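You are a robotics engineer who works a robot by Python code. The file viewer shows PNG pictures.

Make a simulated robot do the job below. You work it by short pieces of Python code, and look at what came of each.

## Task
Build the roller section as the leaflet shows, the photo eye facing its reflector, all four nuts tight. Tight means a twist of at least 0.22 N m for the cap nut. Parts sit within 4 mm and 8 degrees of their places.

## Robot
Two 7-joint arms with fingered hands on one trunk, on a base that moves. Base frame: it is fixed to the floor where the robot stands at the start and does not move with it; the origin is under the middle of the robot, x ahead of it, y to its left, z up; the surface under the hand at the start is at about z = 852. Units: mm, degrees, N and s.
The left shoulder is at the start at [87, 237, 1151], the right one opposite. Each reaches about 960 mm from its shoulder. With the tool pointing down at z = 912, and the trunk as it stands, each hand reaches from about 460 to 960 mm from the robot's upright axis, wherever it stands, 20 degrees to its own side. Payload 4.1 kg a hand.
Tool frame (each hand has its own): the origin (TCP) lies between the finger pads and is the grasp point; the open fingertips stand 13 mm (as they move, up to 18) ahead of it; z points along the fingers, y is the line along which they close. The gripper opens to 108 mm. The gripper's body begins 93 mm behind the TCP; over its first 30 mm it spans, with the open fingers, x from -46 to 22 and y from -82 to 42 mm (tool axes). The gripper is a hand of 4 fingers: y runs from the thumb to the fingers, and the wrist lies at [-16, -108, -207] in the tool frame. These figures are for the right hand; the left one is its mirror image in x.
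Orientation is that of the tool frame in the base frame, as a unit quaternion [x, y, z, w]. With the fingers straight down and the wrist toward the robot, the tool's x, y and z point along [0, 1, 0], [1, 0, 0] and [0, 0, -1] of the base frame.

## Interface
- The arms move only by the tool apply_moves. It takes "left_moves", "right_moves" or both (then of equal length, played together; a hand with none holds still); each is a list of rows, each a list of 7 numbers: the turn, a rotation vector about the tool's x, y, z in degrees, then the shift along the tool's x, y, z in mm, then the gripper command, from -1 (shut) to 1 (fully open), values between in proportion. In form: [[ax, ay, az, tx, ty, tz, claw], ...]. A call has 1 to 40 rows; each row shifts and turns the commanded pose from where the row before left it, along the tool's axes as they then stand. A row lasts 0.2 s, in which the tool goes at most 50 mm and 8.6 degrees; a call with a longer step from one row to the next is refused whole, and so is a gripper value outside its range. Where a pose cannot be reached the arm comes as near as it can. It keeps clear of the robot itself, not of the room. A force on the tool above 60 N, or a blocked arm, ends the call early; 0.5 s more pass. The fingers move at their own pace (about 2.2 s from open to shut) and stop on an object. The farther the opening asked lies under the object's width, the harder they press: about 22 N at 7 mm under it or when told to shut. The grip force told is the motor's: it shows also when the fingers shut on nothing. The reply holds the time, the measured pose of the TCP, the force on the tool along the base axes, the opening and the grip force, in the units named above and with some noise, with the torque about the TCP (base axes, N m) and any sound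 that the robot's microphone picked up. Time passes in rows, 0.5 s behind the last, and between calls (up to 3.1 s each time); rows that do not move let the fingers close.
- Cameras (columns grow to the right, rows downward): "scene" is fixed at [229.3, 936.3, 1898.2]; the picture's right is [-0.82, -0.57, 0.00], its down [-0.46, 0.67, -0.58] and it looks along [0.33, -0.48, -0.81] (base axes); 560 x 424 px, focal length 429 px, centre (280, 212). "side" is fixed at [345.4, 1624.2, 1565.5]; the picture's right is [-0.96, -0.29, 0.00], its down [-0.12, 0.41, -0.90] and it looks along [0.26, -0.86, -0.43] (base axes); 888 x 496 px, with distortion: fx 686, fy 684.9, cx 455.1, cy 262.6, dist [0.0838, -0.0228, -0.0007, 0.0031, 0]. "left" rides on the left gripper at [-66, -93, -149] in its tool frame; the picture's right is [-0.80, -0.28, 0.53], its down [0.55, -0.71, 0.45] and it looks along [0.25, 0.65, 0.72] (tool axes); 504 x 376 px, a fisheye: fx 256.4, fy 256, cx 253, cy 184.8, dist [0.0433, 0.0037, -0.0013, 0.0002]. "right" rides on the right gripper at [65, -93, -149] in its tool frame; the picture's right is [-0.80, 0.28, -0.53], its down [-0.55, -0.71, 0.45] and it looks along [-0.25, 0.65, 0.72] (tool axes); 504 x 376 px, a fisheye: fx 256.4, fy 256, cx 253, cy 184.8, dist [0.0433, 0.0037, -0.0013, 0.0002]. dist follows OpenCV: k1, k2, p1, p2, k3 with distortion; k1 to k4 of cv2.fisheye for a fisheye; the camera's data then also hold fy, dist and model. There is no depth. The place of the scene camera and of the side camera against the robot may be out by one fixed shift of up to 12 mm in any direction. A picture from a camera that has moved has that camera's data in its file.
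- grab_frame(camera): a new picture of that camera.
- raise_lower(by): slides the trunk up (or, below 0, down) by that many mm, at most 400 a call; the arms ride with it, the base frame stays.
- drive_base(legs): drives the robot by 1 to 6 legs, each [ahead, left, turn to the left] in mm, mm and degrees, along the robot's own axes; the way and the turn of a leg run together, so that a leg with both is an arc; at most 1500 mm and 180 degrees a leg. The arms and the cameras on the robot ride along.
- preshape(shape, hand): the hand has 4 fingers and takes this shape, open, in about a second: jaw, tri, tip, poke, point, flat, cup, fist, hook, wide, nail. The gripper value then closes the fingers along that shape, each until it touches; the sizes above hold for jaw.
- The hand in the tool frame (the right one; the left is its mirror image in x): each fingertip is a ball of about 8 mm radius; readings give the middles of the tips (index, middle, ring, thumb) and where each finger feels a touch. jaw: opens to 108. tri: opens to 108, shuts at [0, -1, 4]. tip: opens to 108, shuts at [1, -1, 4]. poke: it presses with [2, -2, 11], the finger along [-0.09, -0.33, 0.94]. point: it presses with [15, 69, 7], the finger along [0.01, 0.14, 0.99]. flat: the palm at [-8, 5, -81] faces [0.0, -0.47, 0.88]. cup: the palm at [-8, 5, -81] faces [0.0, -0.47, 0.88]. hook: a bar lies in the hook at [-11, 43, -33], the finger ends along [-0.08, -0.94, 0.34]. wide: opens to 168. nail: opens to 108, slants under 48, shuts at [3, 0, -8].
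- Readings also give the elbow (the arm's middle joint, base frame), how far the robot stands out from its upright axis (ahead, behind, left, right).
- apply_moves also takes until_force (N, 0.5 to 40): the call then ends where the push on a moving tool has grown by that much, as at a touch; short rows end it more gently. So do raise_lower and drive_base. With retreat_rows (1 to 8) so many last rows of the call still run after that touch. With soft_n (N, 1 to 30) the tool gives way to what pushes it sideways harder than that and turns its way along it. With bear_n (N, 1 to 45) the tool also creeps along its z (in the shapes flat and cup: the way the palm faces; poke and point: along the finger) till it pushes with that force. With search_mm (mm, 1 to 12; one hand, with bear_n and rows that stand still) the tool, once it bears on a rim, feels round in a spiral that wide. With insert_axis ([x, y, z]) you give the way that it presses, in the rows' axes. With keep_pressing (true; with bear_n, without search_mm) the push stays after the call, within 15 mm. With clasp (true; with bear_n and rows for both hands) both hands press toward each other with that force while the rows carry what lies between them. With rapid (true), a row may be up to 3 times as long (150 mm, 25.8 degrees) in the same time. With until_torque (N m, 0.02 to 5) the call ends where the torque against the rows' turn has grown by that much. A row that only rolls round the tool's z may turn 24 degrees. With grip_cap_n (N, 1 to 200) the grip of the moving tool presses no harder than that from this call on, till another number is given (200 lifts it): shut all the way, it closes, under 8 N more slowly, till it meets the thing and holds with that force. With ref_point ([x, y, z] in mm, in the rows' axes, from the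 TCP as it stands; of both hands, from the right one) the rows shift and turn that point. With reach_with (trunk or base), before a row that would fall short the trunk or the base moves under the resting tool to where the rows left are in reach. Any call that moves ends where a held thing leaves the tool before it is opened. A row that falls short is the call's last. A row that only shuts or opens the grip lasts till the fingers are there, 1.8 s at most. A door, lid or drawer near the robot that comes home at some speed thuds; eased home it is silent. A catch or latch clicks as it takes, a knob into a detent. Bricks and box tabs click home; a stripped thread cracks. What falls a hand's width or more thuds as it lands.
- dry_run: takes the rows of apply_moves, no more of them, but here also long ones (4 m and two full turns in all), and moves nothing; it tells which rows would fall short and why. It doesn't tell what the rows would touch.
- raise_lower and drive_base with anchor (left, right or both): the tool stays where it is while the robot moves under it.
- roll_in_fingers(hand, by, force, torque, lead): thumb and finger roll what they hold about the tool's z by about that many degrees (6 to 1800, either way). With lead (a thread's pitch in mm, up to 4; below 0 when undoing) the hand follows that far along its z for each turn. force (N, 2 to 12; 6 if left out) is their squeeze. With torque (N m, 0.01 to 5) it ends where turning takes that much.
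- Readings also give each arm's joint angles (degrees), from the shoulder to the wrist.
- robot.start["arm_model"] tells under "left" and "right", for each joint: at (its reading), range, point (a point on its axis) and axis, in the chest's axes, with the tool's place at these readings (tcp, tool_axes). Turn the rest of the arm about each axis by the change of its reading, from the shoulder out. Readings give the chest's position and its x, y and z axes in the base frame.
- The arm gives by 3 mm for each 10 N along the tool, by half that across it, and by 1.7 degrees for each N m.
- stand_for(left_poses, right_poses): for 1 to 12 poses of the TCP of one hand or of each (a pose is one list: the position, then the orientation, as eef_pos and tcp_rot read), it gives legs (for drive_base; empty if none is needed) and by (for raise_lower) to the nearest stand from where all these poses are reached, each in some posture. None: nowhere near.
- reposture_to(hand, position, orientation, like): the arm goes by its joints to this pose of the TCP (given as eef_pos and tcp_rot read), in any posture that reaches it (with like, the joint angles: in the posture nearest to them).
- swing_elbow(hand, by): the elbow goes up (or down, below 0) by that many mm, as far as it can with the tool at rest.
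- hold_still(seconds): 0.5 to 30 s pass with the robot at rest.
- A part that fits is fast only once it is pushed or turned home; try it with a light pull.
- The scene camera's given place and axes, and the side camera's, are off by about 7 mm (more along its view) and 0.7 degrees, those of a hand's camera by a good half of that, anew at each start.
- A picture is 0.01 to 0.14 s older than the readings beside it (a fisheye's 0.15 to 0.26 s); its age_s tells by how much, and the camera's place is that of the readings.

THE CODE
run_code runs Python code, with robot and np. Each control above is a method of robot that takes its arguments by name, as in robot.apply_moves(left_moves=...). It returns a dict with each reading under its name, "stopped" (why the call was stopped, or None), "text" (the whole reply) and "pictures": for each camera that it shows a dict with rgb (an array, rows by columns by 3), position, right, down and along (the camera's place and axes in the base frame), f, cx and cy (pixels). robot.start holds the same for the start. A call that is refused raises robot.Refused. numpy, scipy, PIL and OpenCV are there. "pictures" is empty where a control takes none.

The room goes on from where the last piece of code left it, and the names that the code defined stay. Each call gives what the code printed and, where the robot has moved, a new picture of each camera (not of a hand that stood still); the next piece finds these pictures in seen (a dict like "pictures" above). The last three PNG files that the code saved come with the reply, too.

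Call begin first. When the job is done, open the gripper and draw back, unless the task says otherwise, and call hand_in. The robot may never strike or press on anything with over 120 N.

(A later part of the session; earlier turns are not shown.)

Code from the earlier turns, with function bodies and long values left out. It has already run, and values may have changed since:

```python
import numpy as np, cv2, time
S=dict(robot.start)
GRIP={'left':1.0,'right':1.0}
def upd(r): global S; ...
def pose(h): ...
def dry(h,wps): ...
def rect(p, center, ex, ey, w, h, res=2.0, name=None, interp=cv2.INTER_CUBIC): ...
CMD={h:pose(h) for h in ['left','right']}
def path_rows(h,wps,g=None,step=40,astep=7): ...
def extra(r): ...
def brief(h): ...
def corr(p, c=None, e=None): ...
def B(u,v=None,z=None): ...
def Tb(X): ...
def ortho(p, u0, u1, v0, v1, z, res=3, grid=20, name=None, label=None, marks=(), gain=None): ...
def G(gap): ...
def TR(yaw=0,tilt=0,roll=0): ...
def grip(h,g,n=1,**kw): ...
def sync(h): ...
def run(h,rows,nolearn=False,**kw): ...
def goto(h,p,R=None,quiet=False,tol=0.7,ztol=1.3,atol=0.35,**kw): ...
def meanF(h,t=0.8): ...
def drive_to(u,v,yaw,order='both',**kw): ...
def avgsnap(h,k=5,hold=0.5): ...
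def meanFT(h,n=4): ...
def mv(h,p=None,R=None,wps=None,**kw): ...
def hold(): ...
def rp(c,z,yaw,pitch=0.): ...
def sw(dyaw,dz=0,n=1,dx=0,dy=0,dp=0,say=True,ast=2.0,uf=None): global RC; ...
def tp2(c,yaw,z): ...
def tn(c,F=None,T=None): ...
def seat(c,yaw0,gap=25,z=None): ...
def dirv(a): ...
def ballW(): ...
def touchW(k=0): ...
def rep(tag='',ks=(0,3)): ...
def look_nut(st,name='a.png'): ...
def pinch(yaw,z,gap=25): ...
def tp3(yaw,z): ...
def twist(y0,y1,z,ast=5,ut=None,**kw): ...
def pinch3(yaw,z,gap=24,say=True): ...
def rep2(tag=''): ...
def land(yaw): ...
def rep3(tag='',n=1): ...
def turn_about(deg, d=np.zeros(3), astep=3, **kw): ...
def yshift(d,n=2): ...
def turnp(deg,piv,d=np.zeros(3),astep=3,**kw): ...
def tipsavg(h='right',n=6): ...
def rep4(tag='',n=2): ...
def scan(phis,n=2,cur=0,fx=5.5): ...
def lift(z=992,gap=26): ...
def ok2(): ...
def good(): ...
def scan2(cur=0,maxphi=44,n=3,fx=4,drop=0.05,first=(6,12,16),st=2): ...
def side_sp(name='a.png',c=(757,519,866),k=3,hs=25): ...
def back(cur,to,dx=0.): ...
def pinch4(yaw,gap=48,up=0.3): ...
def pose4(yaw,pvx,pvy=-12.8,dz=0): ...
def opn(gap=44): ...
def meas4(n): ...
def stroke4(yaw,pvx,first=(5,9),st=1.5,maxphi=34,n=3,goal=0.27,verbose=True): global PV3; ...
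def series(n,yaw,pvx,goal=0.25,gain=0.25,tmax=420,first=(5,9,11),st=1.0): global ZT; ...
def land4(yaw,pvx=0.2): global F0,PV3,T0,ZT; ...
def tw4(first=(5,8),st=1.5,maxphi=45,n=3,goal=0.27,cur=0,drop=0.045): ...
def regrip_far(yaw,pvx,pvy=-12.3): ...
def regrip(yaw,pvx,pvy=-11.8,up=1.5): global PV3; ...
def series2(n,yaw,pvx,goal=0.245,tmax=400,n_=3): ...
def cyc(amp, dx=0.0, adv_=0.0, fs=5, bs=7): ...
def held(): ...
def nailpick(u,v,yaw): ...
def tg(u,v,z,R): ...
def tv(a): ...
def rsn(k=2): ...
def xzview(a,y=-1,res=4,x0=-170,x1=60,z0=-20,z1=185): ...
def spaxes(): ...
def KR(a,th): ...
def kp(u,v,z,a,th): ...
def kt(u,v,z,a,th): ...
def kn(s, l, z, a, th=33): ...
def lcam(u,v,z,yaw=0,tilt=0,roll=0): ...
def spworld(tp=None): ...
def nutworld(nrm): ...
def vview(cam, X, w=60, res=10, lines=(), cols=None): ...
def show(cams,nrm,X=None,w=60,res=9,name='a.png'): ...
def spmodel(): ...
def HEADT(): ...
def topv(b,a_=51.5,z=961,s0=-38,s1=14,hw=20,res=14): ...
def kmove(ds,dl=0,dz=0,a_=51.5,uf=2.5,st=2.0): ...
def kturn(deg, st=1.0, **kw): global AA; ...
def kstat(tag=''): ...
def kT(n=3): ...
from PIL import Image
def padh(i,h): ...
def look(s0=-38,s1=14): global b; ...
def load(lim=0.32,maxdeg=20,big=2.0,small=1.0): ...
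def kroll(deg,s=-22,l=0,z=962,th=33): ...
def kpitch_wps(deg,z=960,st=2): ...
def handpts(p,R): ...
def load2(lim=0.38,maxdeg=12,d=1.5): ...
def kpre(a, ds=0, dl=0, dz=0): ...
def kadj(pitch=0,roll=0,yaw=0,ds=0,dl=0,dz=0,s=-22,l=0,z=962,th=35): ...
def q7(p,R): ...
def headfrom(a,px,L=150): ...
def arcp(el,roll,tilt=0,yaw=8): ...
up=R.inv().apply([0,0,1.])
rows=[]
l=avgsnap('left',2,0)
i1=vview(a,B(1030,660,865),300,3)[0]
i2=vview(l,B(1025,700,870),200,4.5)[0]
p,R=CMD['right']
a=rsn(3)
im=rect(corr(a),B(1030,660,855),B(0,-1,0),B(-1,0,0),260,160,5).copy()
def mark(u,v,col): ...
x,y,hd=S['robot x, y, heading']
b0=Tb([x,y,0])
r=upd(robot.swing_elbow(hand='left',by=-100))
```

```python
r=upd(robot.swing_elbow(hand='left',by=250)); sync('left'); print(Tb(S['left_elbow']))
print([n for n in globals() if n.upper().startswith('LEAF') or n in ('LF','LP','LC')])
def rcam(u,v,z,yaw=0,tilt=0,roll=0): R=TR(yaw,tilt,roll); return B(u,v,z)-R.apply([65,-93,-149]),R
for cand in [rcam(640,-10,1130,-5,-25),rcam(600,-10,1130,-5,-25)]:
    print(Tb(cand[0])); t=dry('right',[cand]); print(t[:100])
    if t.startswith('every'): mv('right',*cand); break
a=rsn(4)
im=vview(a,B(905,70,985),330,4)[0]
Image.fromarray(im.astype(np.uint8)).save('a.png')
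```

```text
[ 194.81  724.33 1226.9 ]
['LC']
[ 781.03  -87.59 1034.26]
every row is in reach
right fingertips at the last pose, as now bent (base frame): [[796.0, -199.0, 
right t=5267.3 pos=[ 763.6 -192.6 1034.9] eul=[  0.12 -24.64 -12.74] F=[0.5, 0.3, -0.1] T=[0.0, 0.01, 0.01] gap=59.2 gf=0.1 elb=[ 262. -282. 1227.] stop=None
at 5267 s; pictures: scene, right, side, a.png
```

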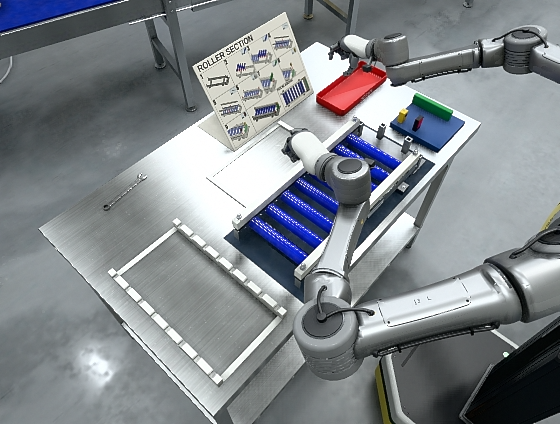

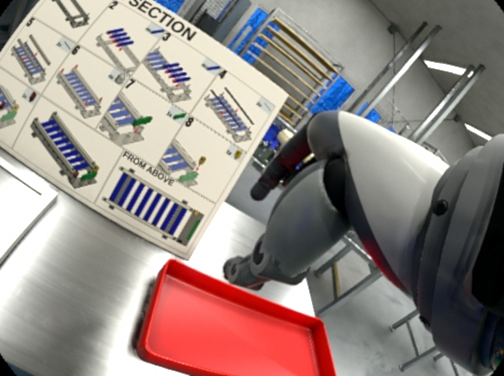

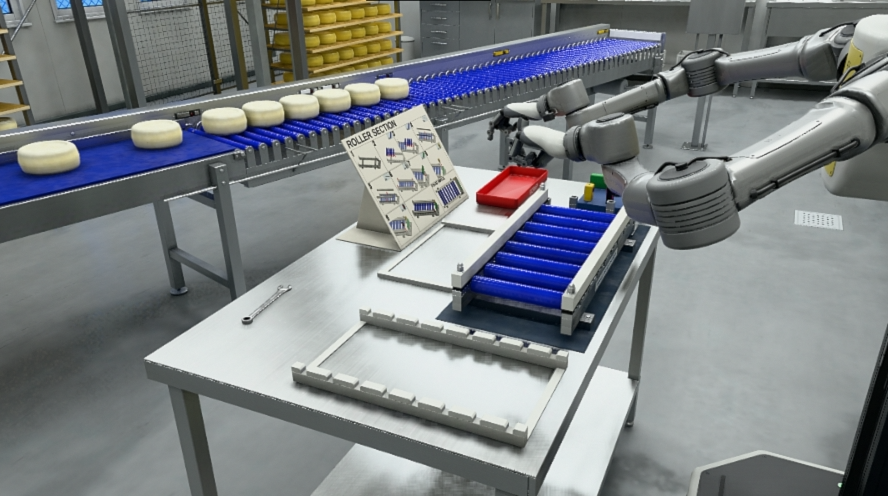

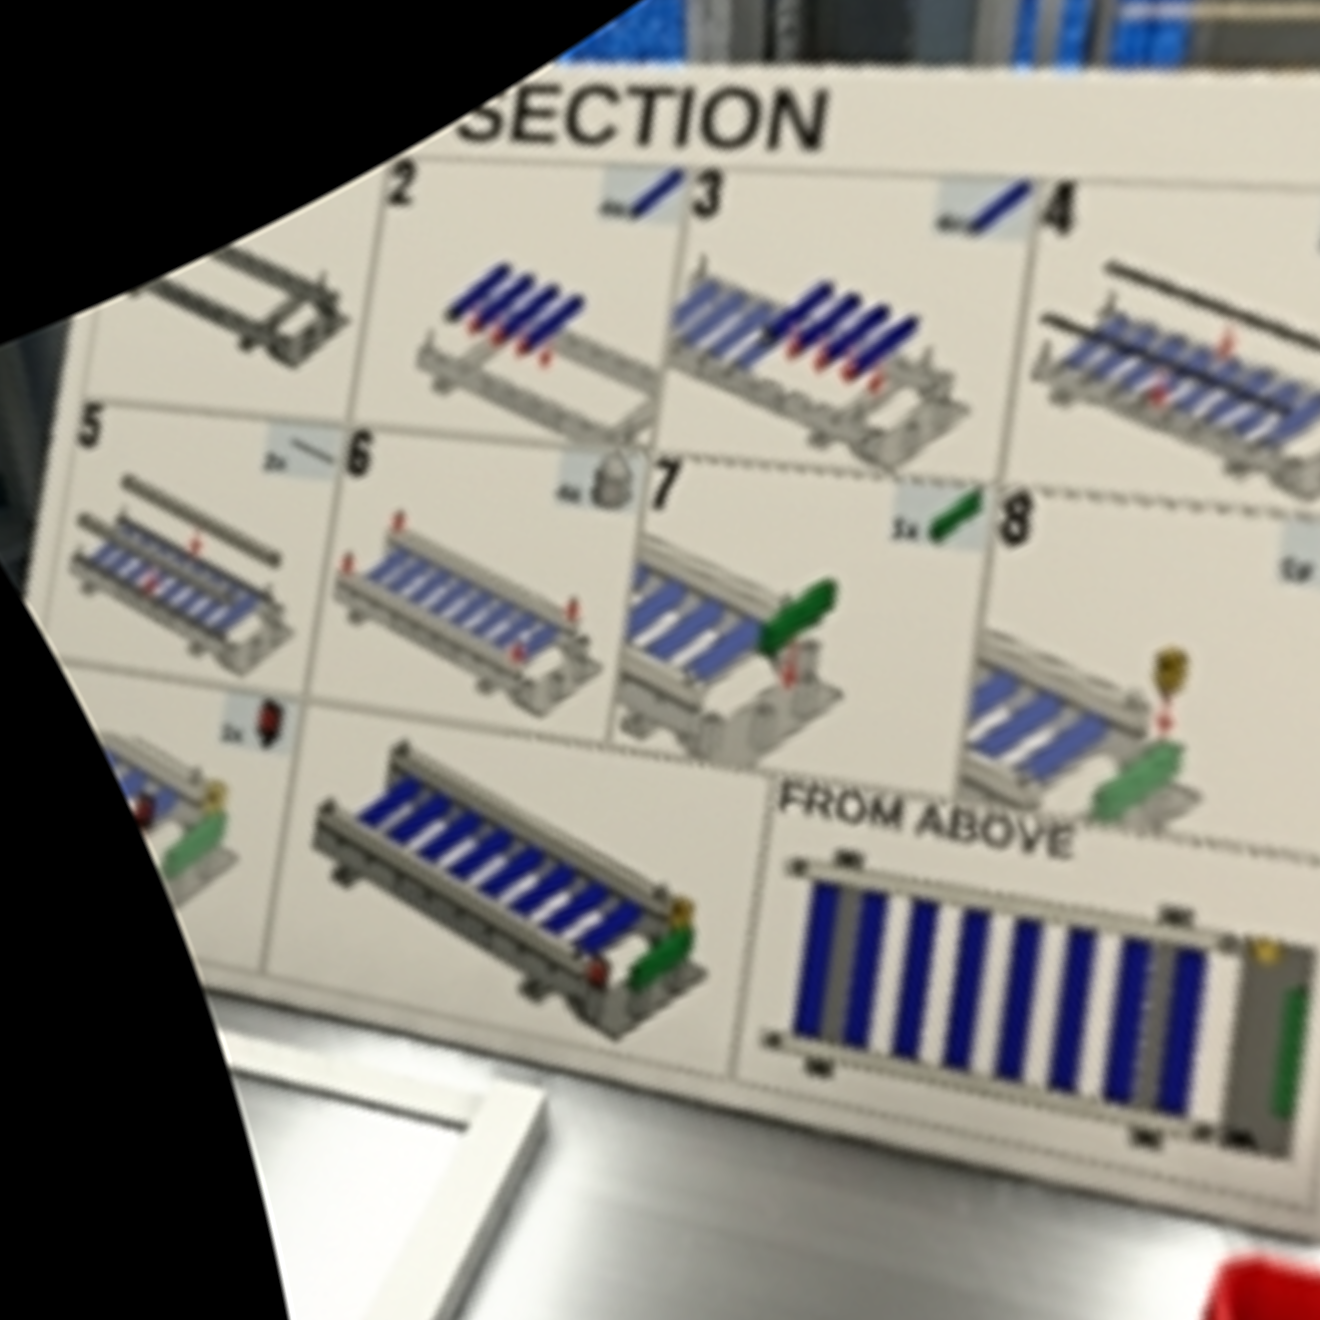

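```python
V={}
for k,cand in enumerate([rcam(560,-60,1135,0,0),rcam(450,-60,1135,0,0),rcam(450,-200,1135,0,0),rcam(540,-230,1135,0,0)]):
    t=dry('right',[cand])
    if not t.startswith('every'): print(k,t[:200]); continue
    mv('right',*cand,quiet=True); upd(robot.hold_still(seconds=0.5)); V[k]=rsn(3); print(k,Tb(S['right_elbow']),S['right_joint angles'])
ims=[ortho(corr(V[k]),380,650,-100,0,915,res=4.6,grid=10,label=k) for k in V]
Image.fromarray(np.hstack(ims)).save('a.png')
ims=[ortho(corr(V[k]),410,600,-320,-145,917,res=4,grid=10,label=k) for k in V]
Image.fromarray(np.vstack([np.hstack(ims[:2]),np.hstack(ims[2:])])).save('b.png')
```

```text
0 [ 258.27 -316.75 1283.3 ] [67.9, 60.7, -84.9, 92.7, 48.0, -46.7, 67.4]
1 [ 195.81 -368.99 1295.1 ] [59.7, 71.7, -82.7, 114.7, 35.3, -52.5, 79.5]
2 [ 140.83 -402.76 1328.5 ] [57.7, 82.7, -84.5, 106.4, 44.7, -35.4, 65.3]
3 [ 203.04 -362.06 1316.7 ] [67.1, 72.6, -89.6, 85.4, 64.7, -31.3, 46.7]
at 5276 s; pictures: scene, right, side, a.png, b.png
```

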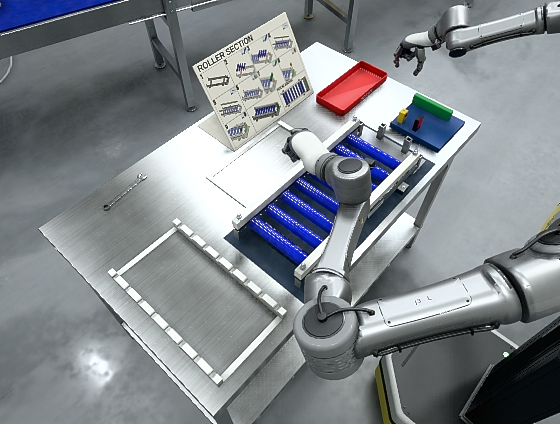

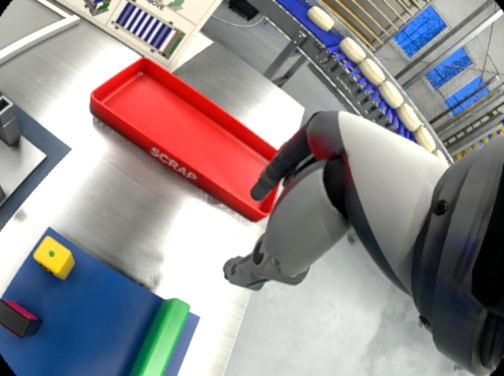

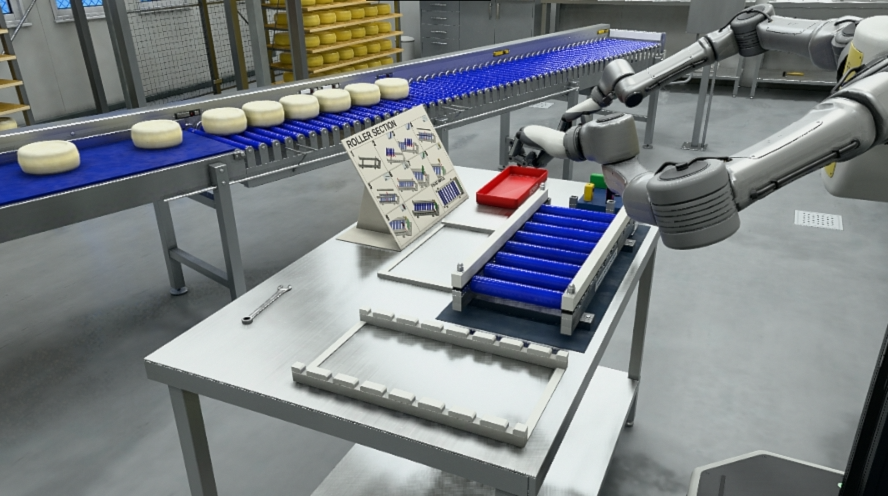

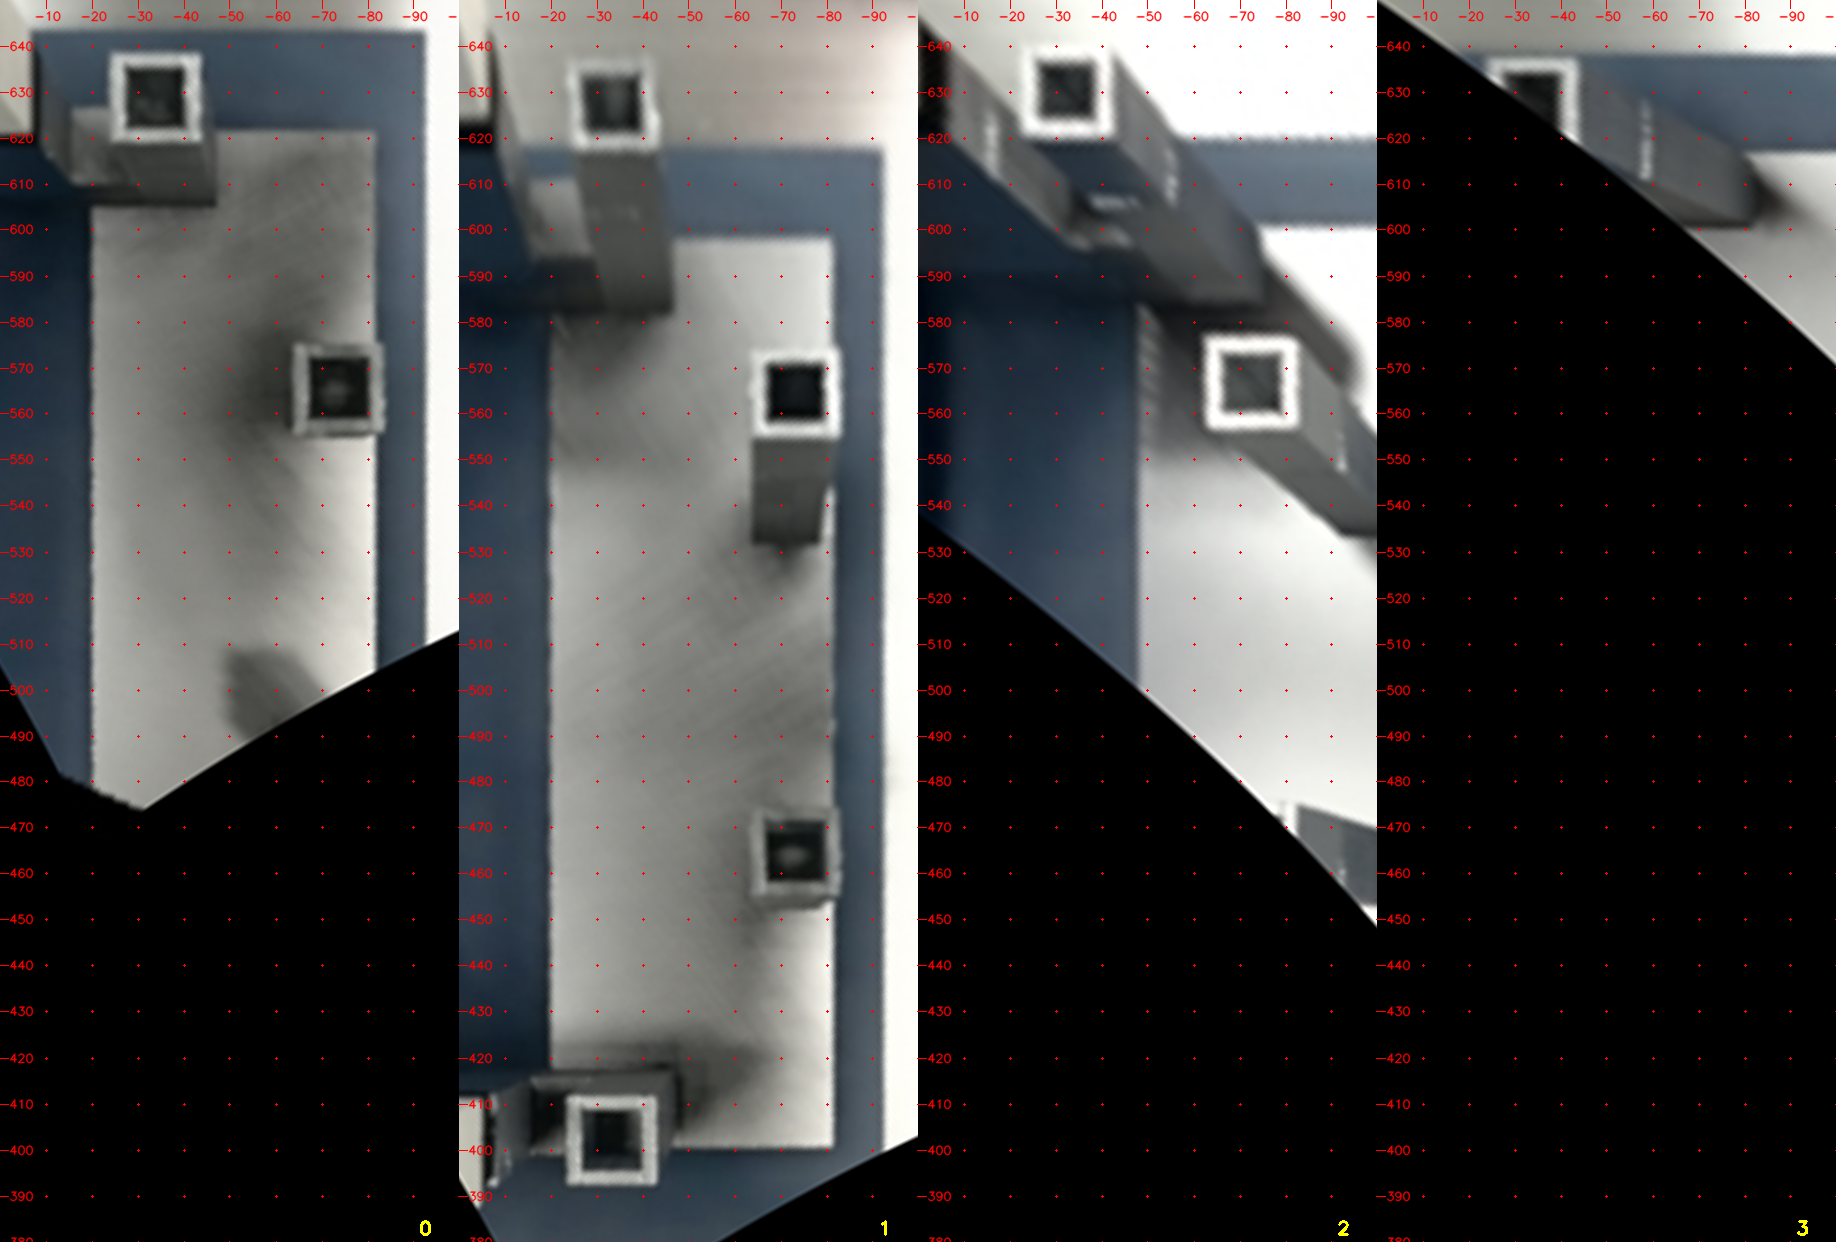

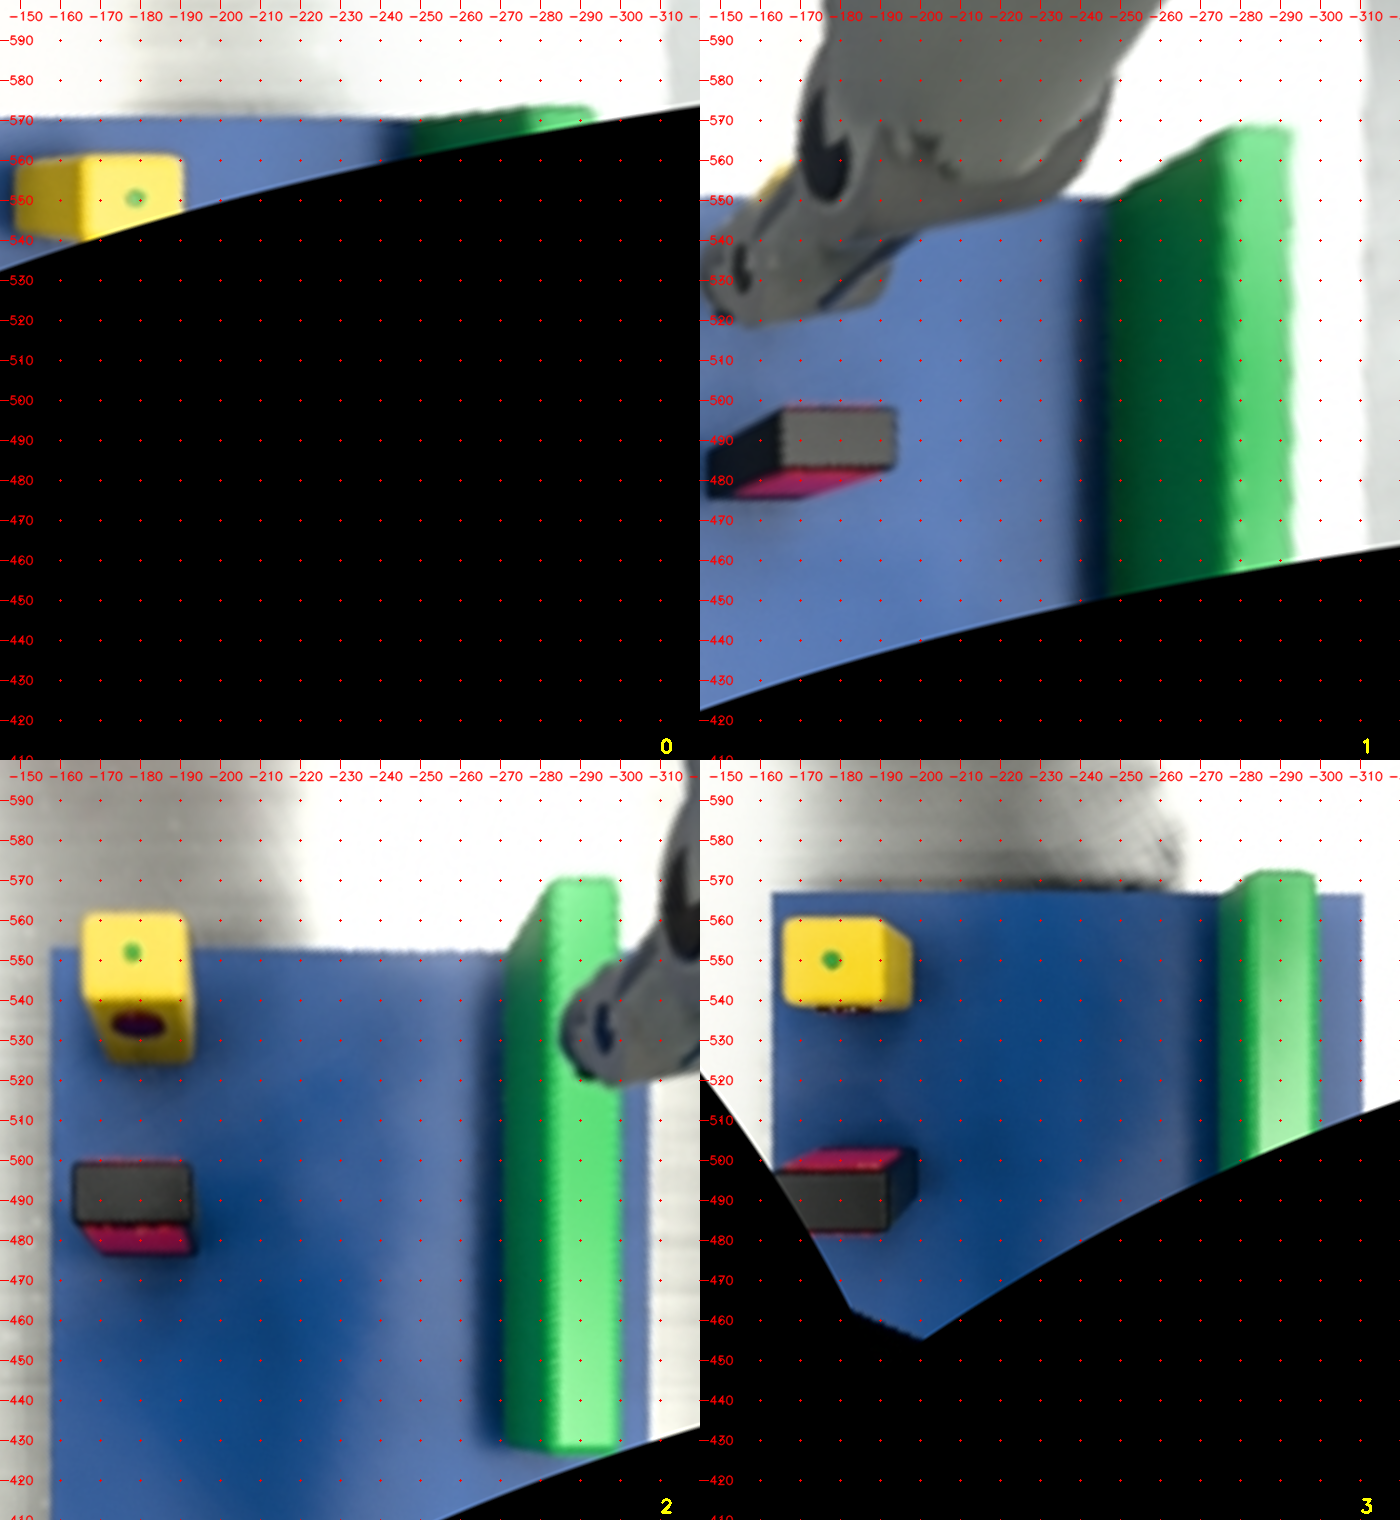

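```python
SK={'far':(628.7,-33.3),'m1':(565.3,-73.3),'m2':(465.0,-73.2),'near':(402.3,-33.2)}
STOP=(500.3,-294.8,907); EYE=(550.7,-178.2,917.5); REF=(490.6,-178.2,919)
r=upd(robot.preshape(shape='jaw',hand='right')); GRIP['right']=1; sync('right')
R90=TR(90,0,0)
def ps(u,v,z,R=None,off=(-4,0,0)):
    R=R90 if R is None else R
    return B(u,v,z)-R.apply(off),R
w=[(B(560,-295,990),TR(45)),ps(STOP[0],STOP[1],985)]
print(dry('right',w+[ps(STOP[0],STOP[1],895),ps(STOP[0],STOP[1],975),ps(515,-73,985),ps(515,-73,940)])[:200])
mv('right',wps=w,g=G(44))
print(S['right_joint angles'],Tb(S['right_elbow']),S['right_fingertips'])
a=rsn(2); ortho(corr(a),410,600,-340,-240,907,res=5,grid=10,name='a.png');
```

```text
every row is in reach
right fingertips at the last pose, as now bent (base frame): [[495.0, -79.0, 937.0], [513.0, -84.0, 937.0], [531.0, -90.0, 940.0], [494.0, -202.0, 939.0]]
right t=5280.3 pos=[ 452.6 -357.9  985.4] eul=[ 0.11  0.01 82.32] F=[-0.4, 0.7, 0.4] T=[-0.01, 0.01, 0.02] gap=44.1 gf=0.0 elb=[ 128. -400. 1302.] stop=None 
[59.2, 74.9, -66.8, 73.6, 130.4, -74.5, -88.6] [ 180.94 -379.18 1301.5 ] [[7.7, 29.4, 4.2], [-10.2, 29.2, 3.8], [-28.0, 30.7, 1.1], [-2.4, -29.2, 2.6]]
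at 5280 s; pictures: scene, right, side, a.png
```

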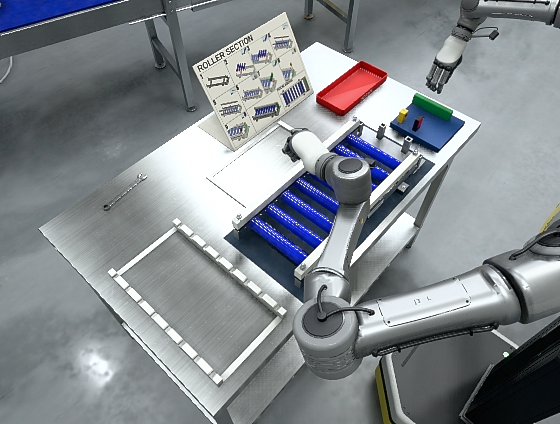

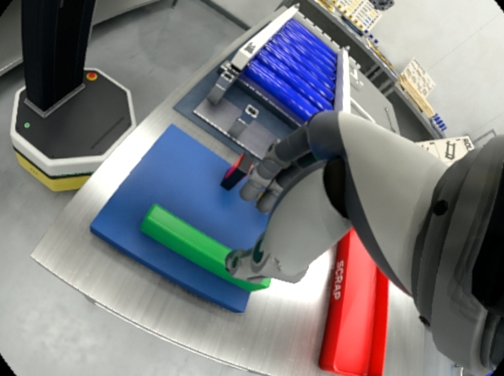

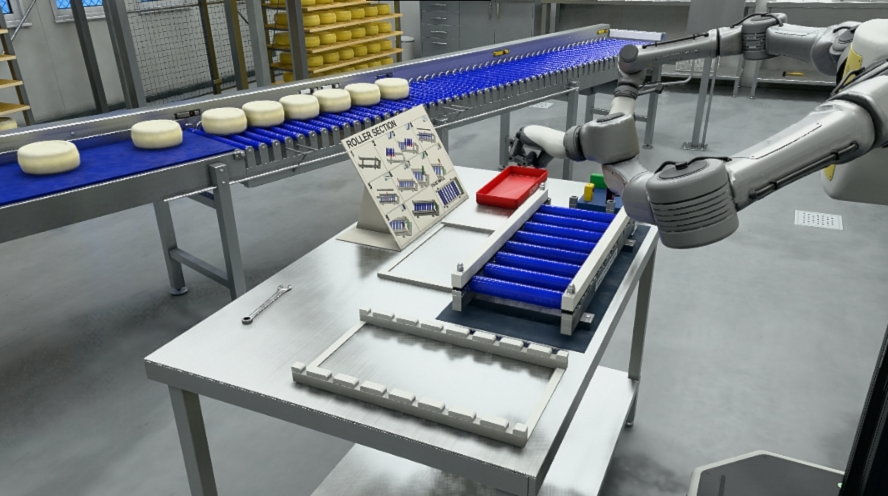

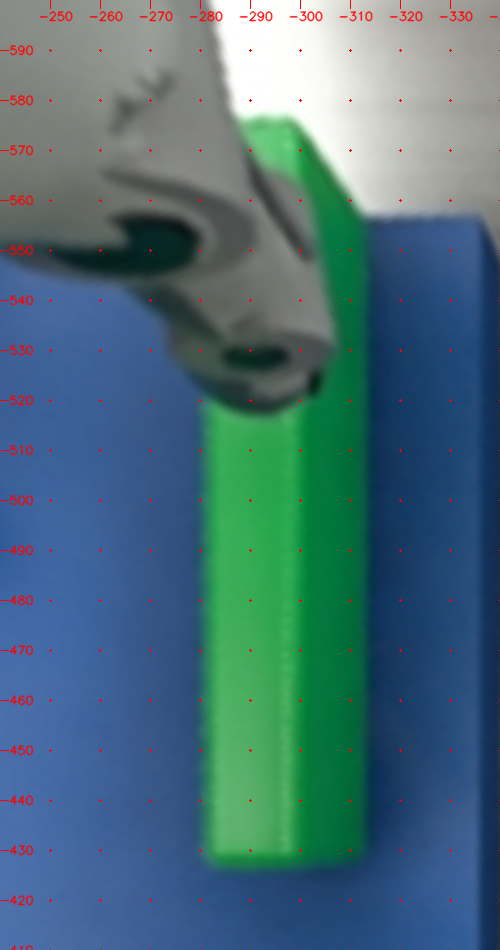

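```python
STOP=(501,-292.5,910)
mv('right',*ps(STOP[0],STOP[1],935),step=15,quiet=True)
F0=meanF('right',0.5)
r=mv('right',*ps(STOP[0],STOP[1],899),step=5,until_force=4); print(r['stopped'])
goto('right',*ps(STOP[0],STOP[1],898))
r=grip('right',-1,3,grip_cap_n=12); print(meanF('right',0.5)-F0,S['right_touch'])
a=rsn(2); l=None
Image.fromarray(vview(a,B(470,-292,890),150,6)[0].astype(np.uint8)).save('a.png')
```

```text
right t=5284.1 pos=[ 452.2 -357.4  899.1] eul=[ 0.11  0.01 82.32] F=[0.3, -0.6, -0.4] T=[0.01, 0.01, -0.02] gap=44.1 gf=0.2 elb=[ 150. -383. 1255.] stop=None 
None
goto right True T [ 496.36 -292.43  898.5 ] err [ 0.63 -0.15 -0.5 ] [ 0.11 -0.12 -0.02] elb [ 152. -383. 1254.] gap 44.1 tries 1
right t=5287.6 pos=[ 452.  -356.   898.9] eul=[ 0.    0.   82.43] F=[0.0, 2.0, 0.9] T=[0.05, 0.04, 0.12] gap=15.3 gf=12.2 elb=[ 152. -382. 1254.] stop=None [[8.0, 12.2, 3.7], [-9.7, 12.9, 3.2], [-26.9, 13.3, -0.3], [-1.5, -19.2, 3.7]] 
[0.82 1.8  0.65] [[8.0, 6.5, 3.8], [-10.5, 7.0, 4.6], [-27.9, 6.4, 1.2], [-1.5, -12.9, 2.9]]
at 5288 s; pictures: scene, right, side, a.png
```

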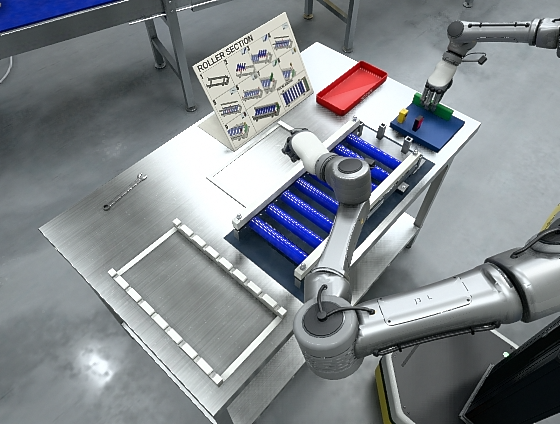

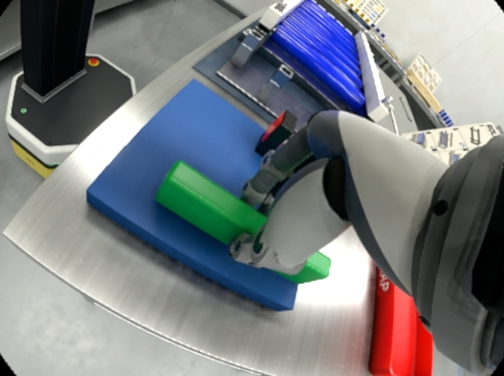

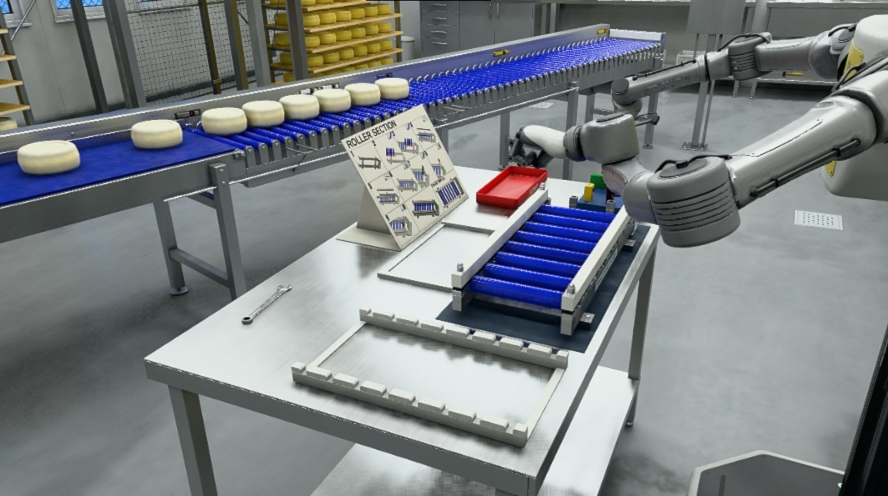

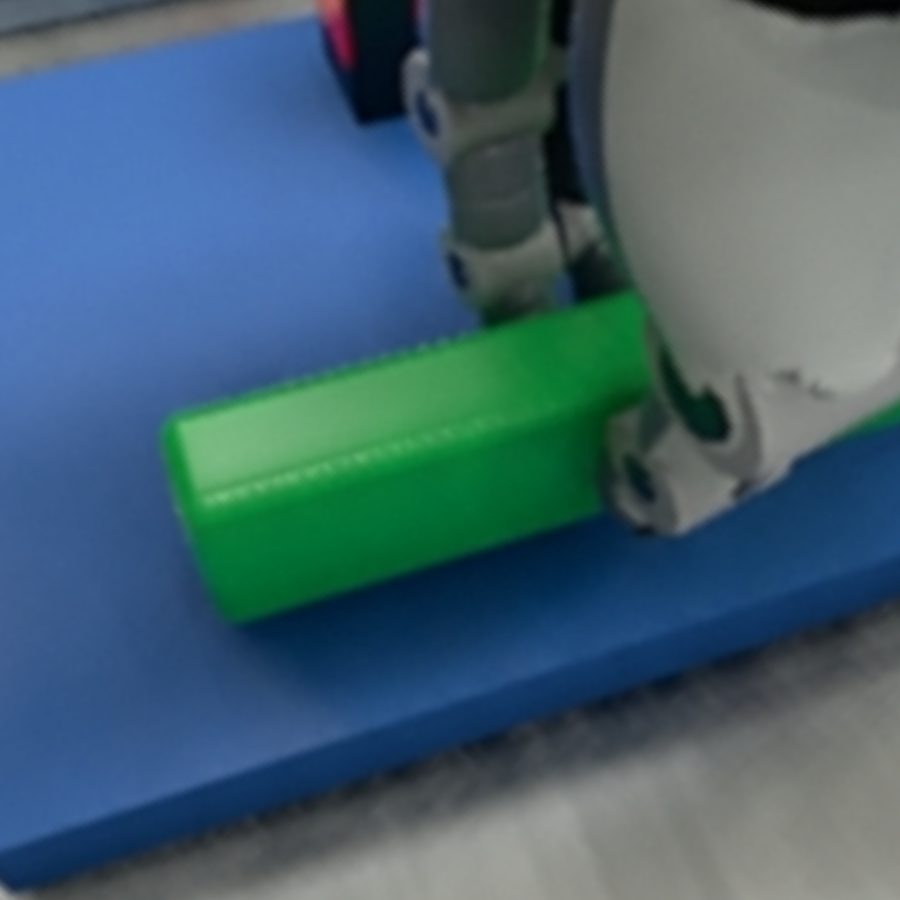

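```python
p,R=CMD['right']; PICK=(pose('right')[0].copy(),pose('right')[1])
r=run('right',path_rows('right',[(p+[0,0,6],R)],step=2),nolearn=True,until_force=8); print(r['stopped'],meanF('right',0.5)-F0,S['right_ft_torque'])
if not r['stopped']:
    r=run('right',path_rows('right',[(p+[0,0,40],R)],step=4),nolearn=True,until_force=8); print(r['stopped'],meanFT('right',3),F0,hold(),S['right_touch'])
a=rsn(3)
Image.fromarray(vview(a,B(470,-292,910),150,6)[0].astype(np.uint8)).save('a.png')
```

```text
None [ 0.1   1.63 -1.22] [0.1, 0.0, 0.08]
None (array([-0.13, -0.07, -1.57]), array([ 0.  ,  0.02, -0.01])) [-0.02  0.14  0.03] ([[8.2, 7.2, 3.7], [-10.4, 7.3, 3.6], [-1.0, -13.1, 3.3]], 15.8, 12.3) [[8.2, 7.2, 3.7], [-10.4, 7.3, 3.6], [-28.2, 5.7, 0.2], [-1.0, -13.1, 3.3]]
at 5294 s; pictures: scene, right, side, a.png
```

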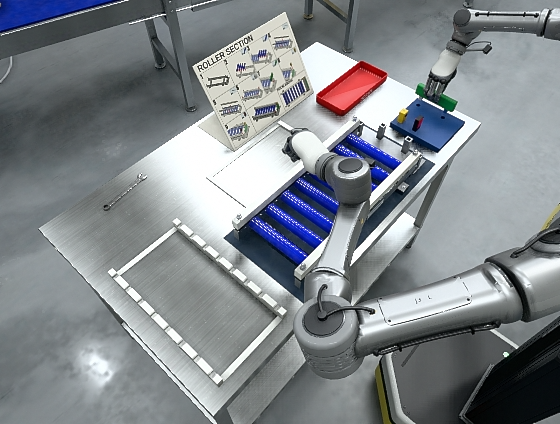

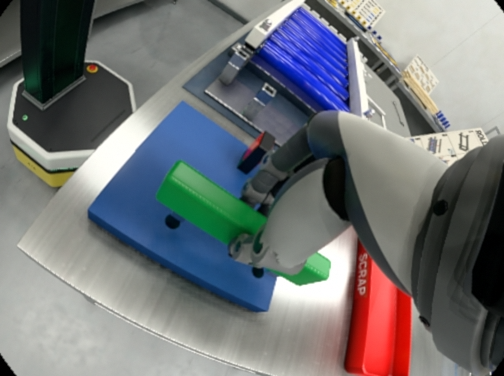

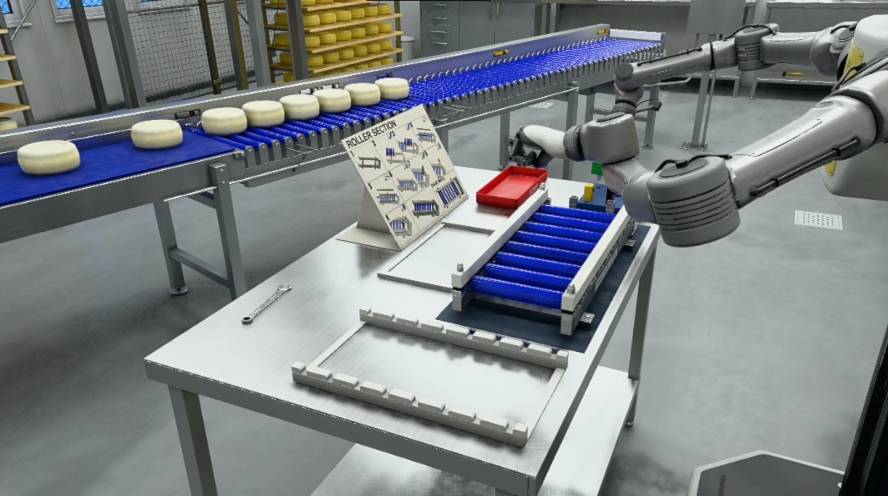

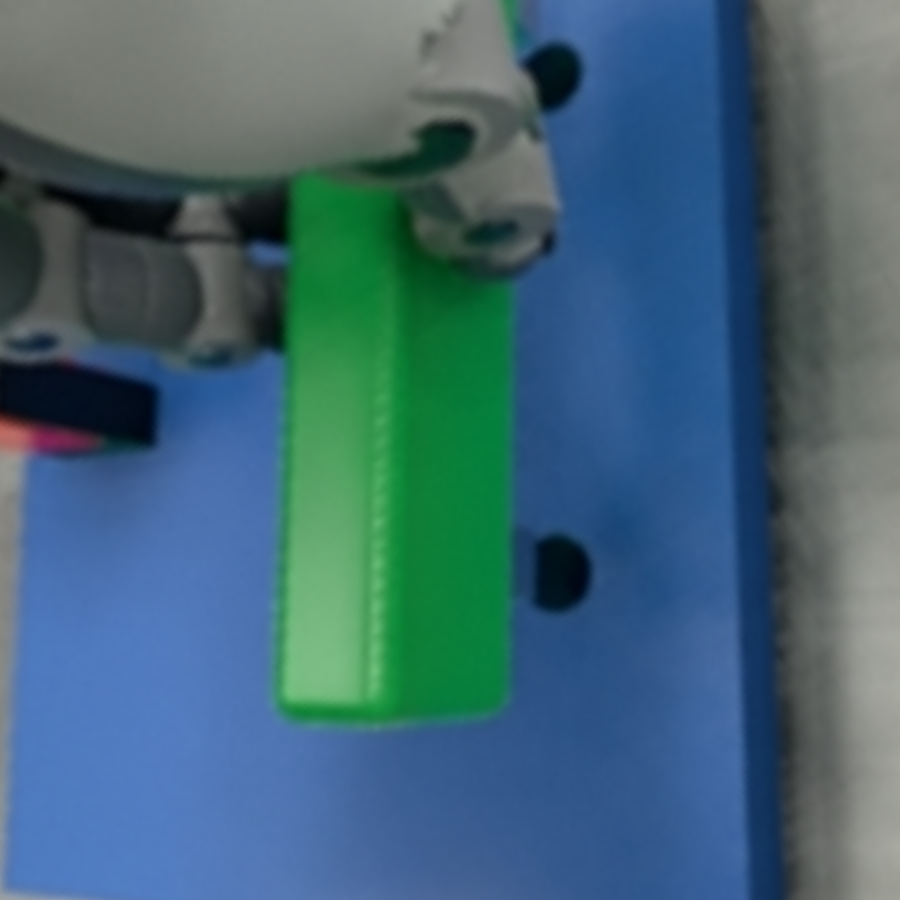

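```python
Fh,Th=meanFT('right',2)
p,R=CMD['right']; mv('right',np.r_[p[:2],995],R,step=10,quiet=True)
def lview(p_,R_,X):
    cp_=p_+R_.apply([-66,-93,-149]); d=R_.inv().apply(X-cp_); cam=np.array([[-0.80,-0.28,0.53],[0.55,-0.71,0.45],[0.25,0.65,0.72]])@d
    th=np.arctan2(np.hypot(*cam[:2]),cam[2]); return Tb(cp_).round(),(np.array([253,185])+256*th*cam[:2]/np.hypot(*cam[:2])).round(),round(np.linalg.norm(d))
for cand in [(B(590,110,1005),TR(-70,-35)),(B(570,90,1000),TR(-65,-50)),(B(560,70,1000),TR(-55,-55))]:
    print([lview(*cand,B(*SK[k],915)) for k in ('m1','m2')],dry('left',[cand])[:60])
    p_,R_=cand; print(Tb(p_+R_.apply([16,-108,-207])).round(),Tb(p_+R_.apply([0,-60,-90])).round())
mv('right',*ps(515.2,-73.2,995,off=(-4.5,-3,0)),step=15)
print(hold())
```

```text
[(array([ 473.,  239., 1074.]), array([350., 190.]), 363), (array([ 473.,  239., 1074.]), array([415., 159.]), 351)] every row is in reach
left fingertips at the last pose, as n
[ 534.  310. 1113.] [ 556.  205. 1044.]
[(array([ 437.,  220., 1025.]), array([362., 225.]), 338), (array([ 437.,  220., 1025.]), array([432., 191.]), 314)] every row is in reach
left fingertips at the last pose, as n
[ 488.  303. 1050.] [ 525.  187. 1012.]
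[(array([ 405.,  176., 1009.]), array([374., 238.]), 311), (array([ 405.,  176., 1009.]), array([451., 204.]), 273)] every row is in reach
left fingertips at the last pose, as n
[ 440.  269. 1030.] [ 498.  159. 1002.]
right t=5299.8 pos=[ 495.4 -137.4  995.9] eul=[-0.02  0.23 82.32] F=[0.3, -0.3, -1.6] T=[0.01, -0.01, 0.0] gap=15.9 gf=11.6 elb=[ 187. -369. 1306.] stop=None 
([[8.1, 7.1, 3.7], [-10.1, 7.8, 3.9], [-1.4, -12.8, 3.3]], 15.9, 11.6)
at 5300 s; pictures: scene, right, side
```

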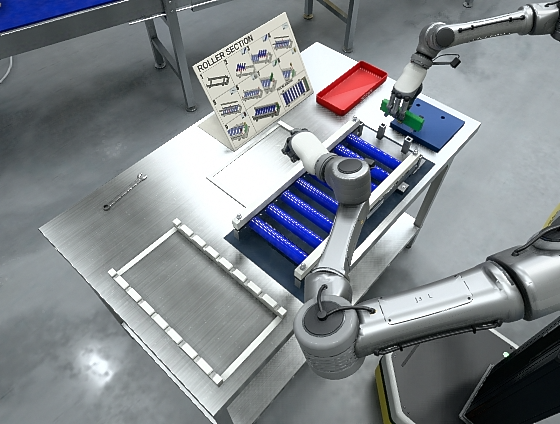

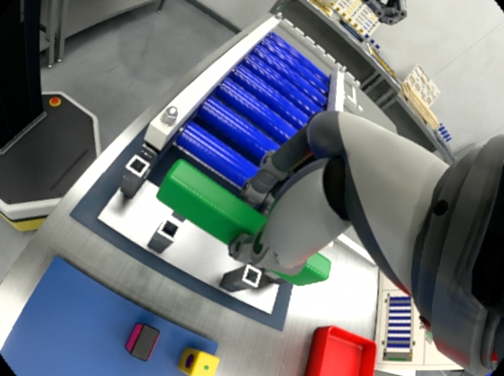

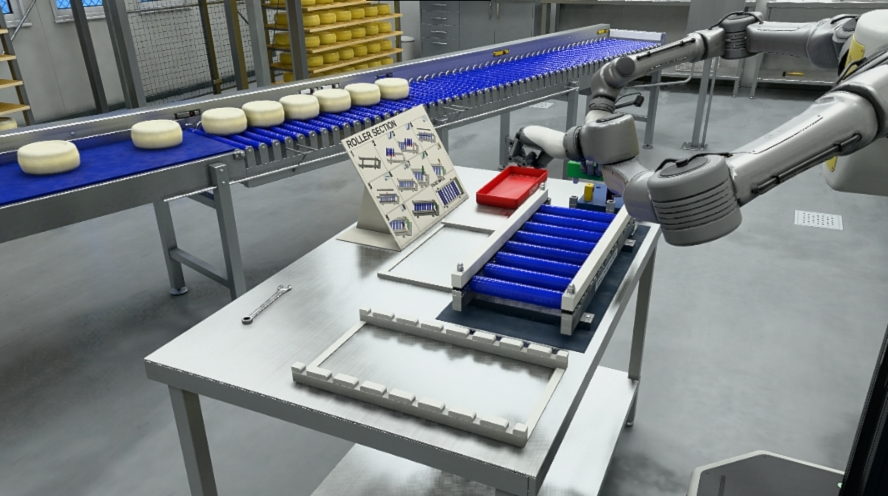

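```python
mv('left',wps=[(B(600,200,1060),TR(-50,-35)),(B(610,80,1005),TR(-70,-35))],quiet=True); print(Tb(S['left_elbow']))
r=goto('right',*ps(515.2,-73.2,972,off=(-4.5,-3,0)))
def vplane(cam,v,u0,u1,z0,z1,res=8,flip=False):
    # vertical plane v=const; picture left = +u (seen from +v side looking -v: left is +u)
    im=rect(corr(cam),B((u0+u1)/2,v,(z0+z1)/2),B(-1,0,0),np.array([0,0,-1.]),u1-u0,z1-z0,res).copy()
    for u in np.arange(np.ceil(u0/10)*10,u1,10):
        x=int((u1-u)*res); cv2.putText(im,'%d'%u,(x-12,12),0,0.4,(255,0,0),1)
        for z in np.arange(np.ceil(z0/10)*10,z1,10): cv2.circle(im,(x,int((z1-z)*res)),1,(255,0,0),-1)
    for z in np.arange(np.ceil(z0/10)*10,z1,10): cv2.putText(im,'%d'%z,(2,int((z1-z)*res)+4),0,0.4,(255,0,0),1)
    return im
a=rsn(3); l=avgsnap('left',4,0)
Image.fromarray(np.vstack([vplane(l,-67,425,605,895,990,9),vplane(a,-79,425,605,880,990,9)])).save('a.png')
```

```text
[ 327.37  523.79 1193.  ]
goto right True T [510.73 -69.6  972.2 ] err [-0.11 -0.59 -0.2 ] [-0.01 -0.11 -0.02] elb [ 188. -365. 1290.] gap 15.9 tries 0
at 5304 s; pictures: scene, right, left, side, a.png
```

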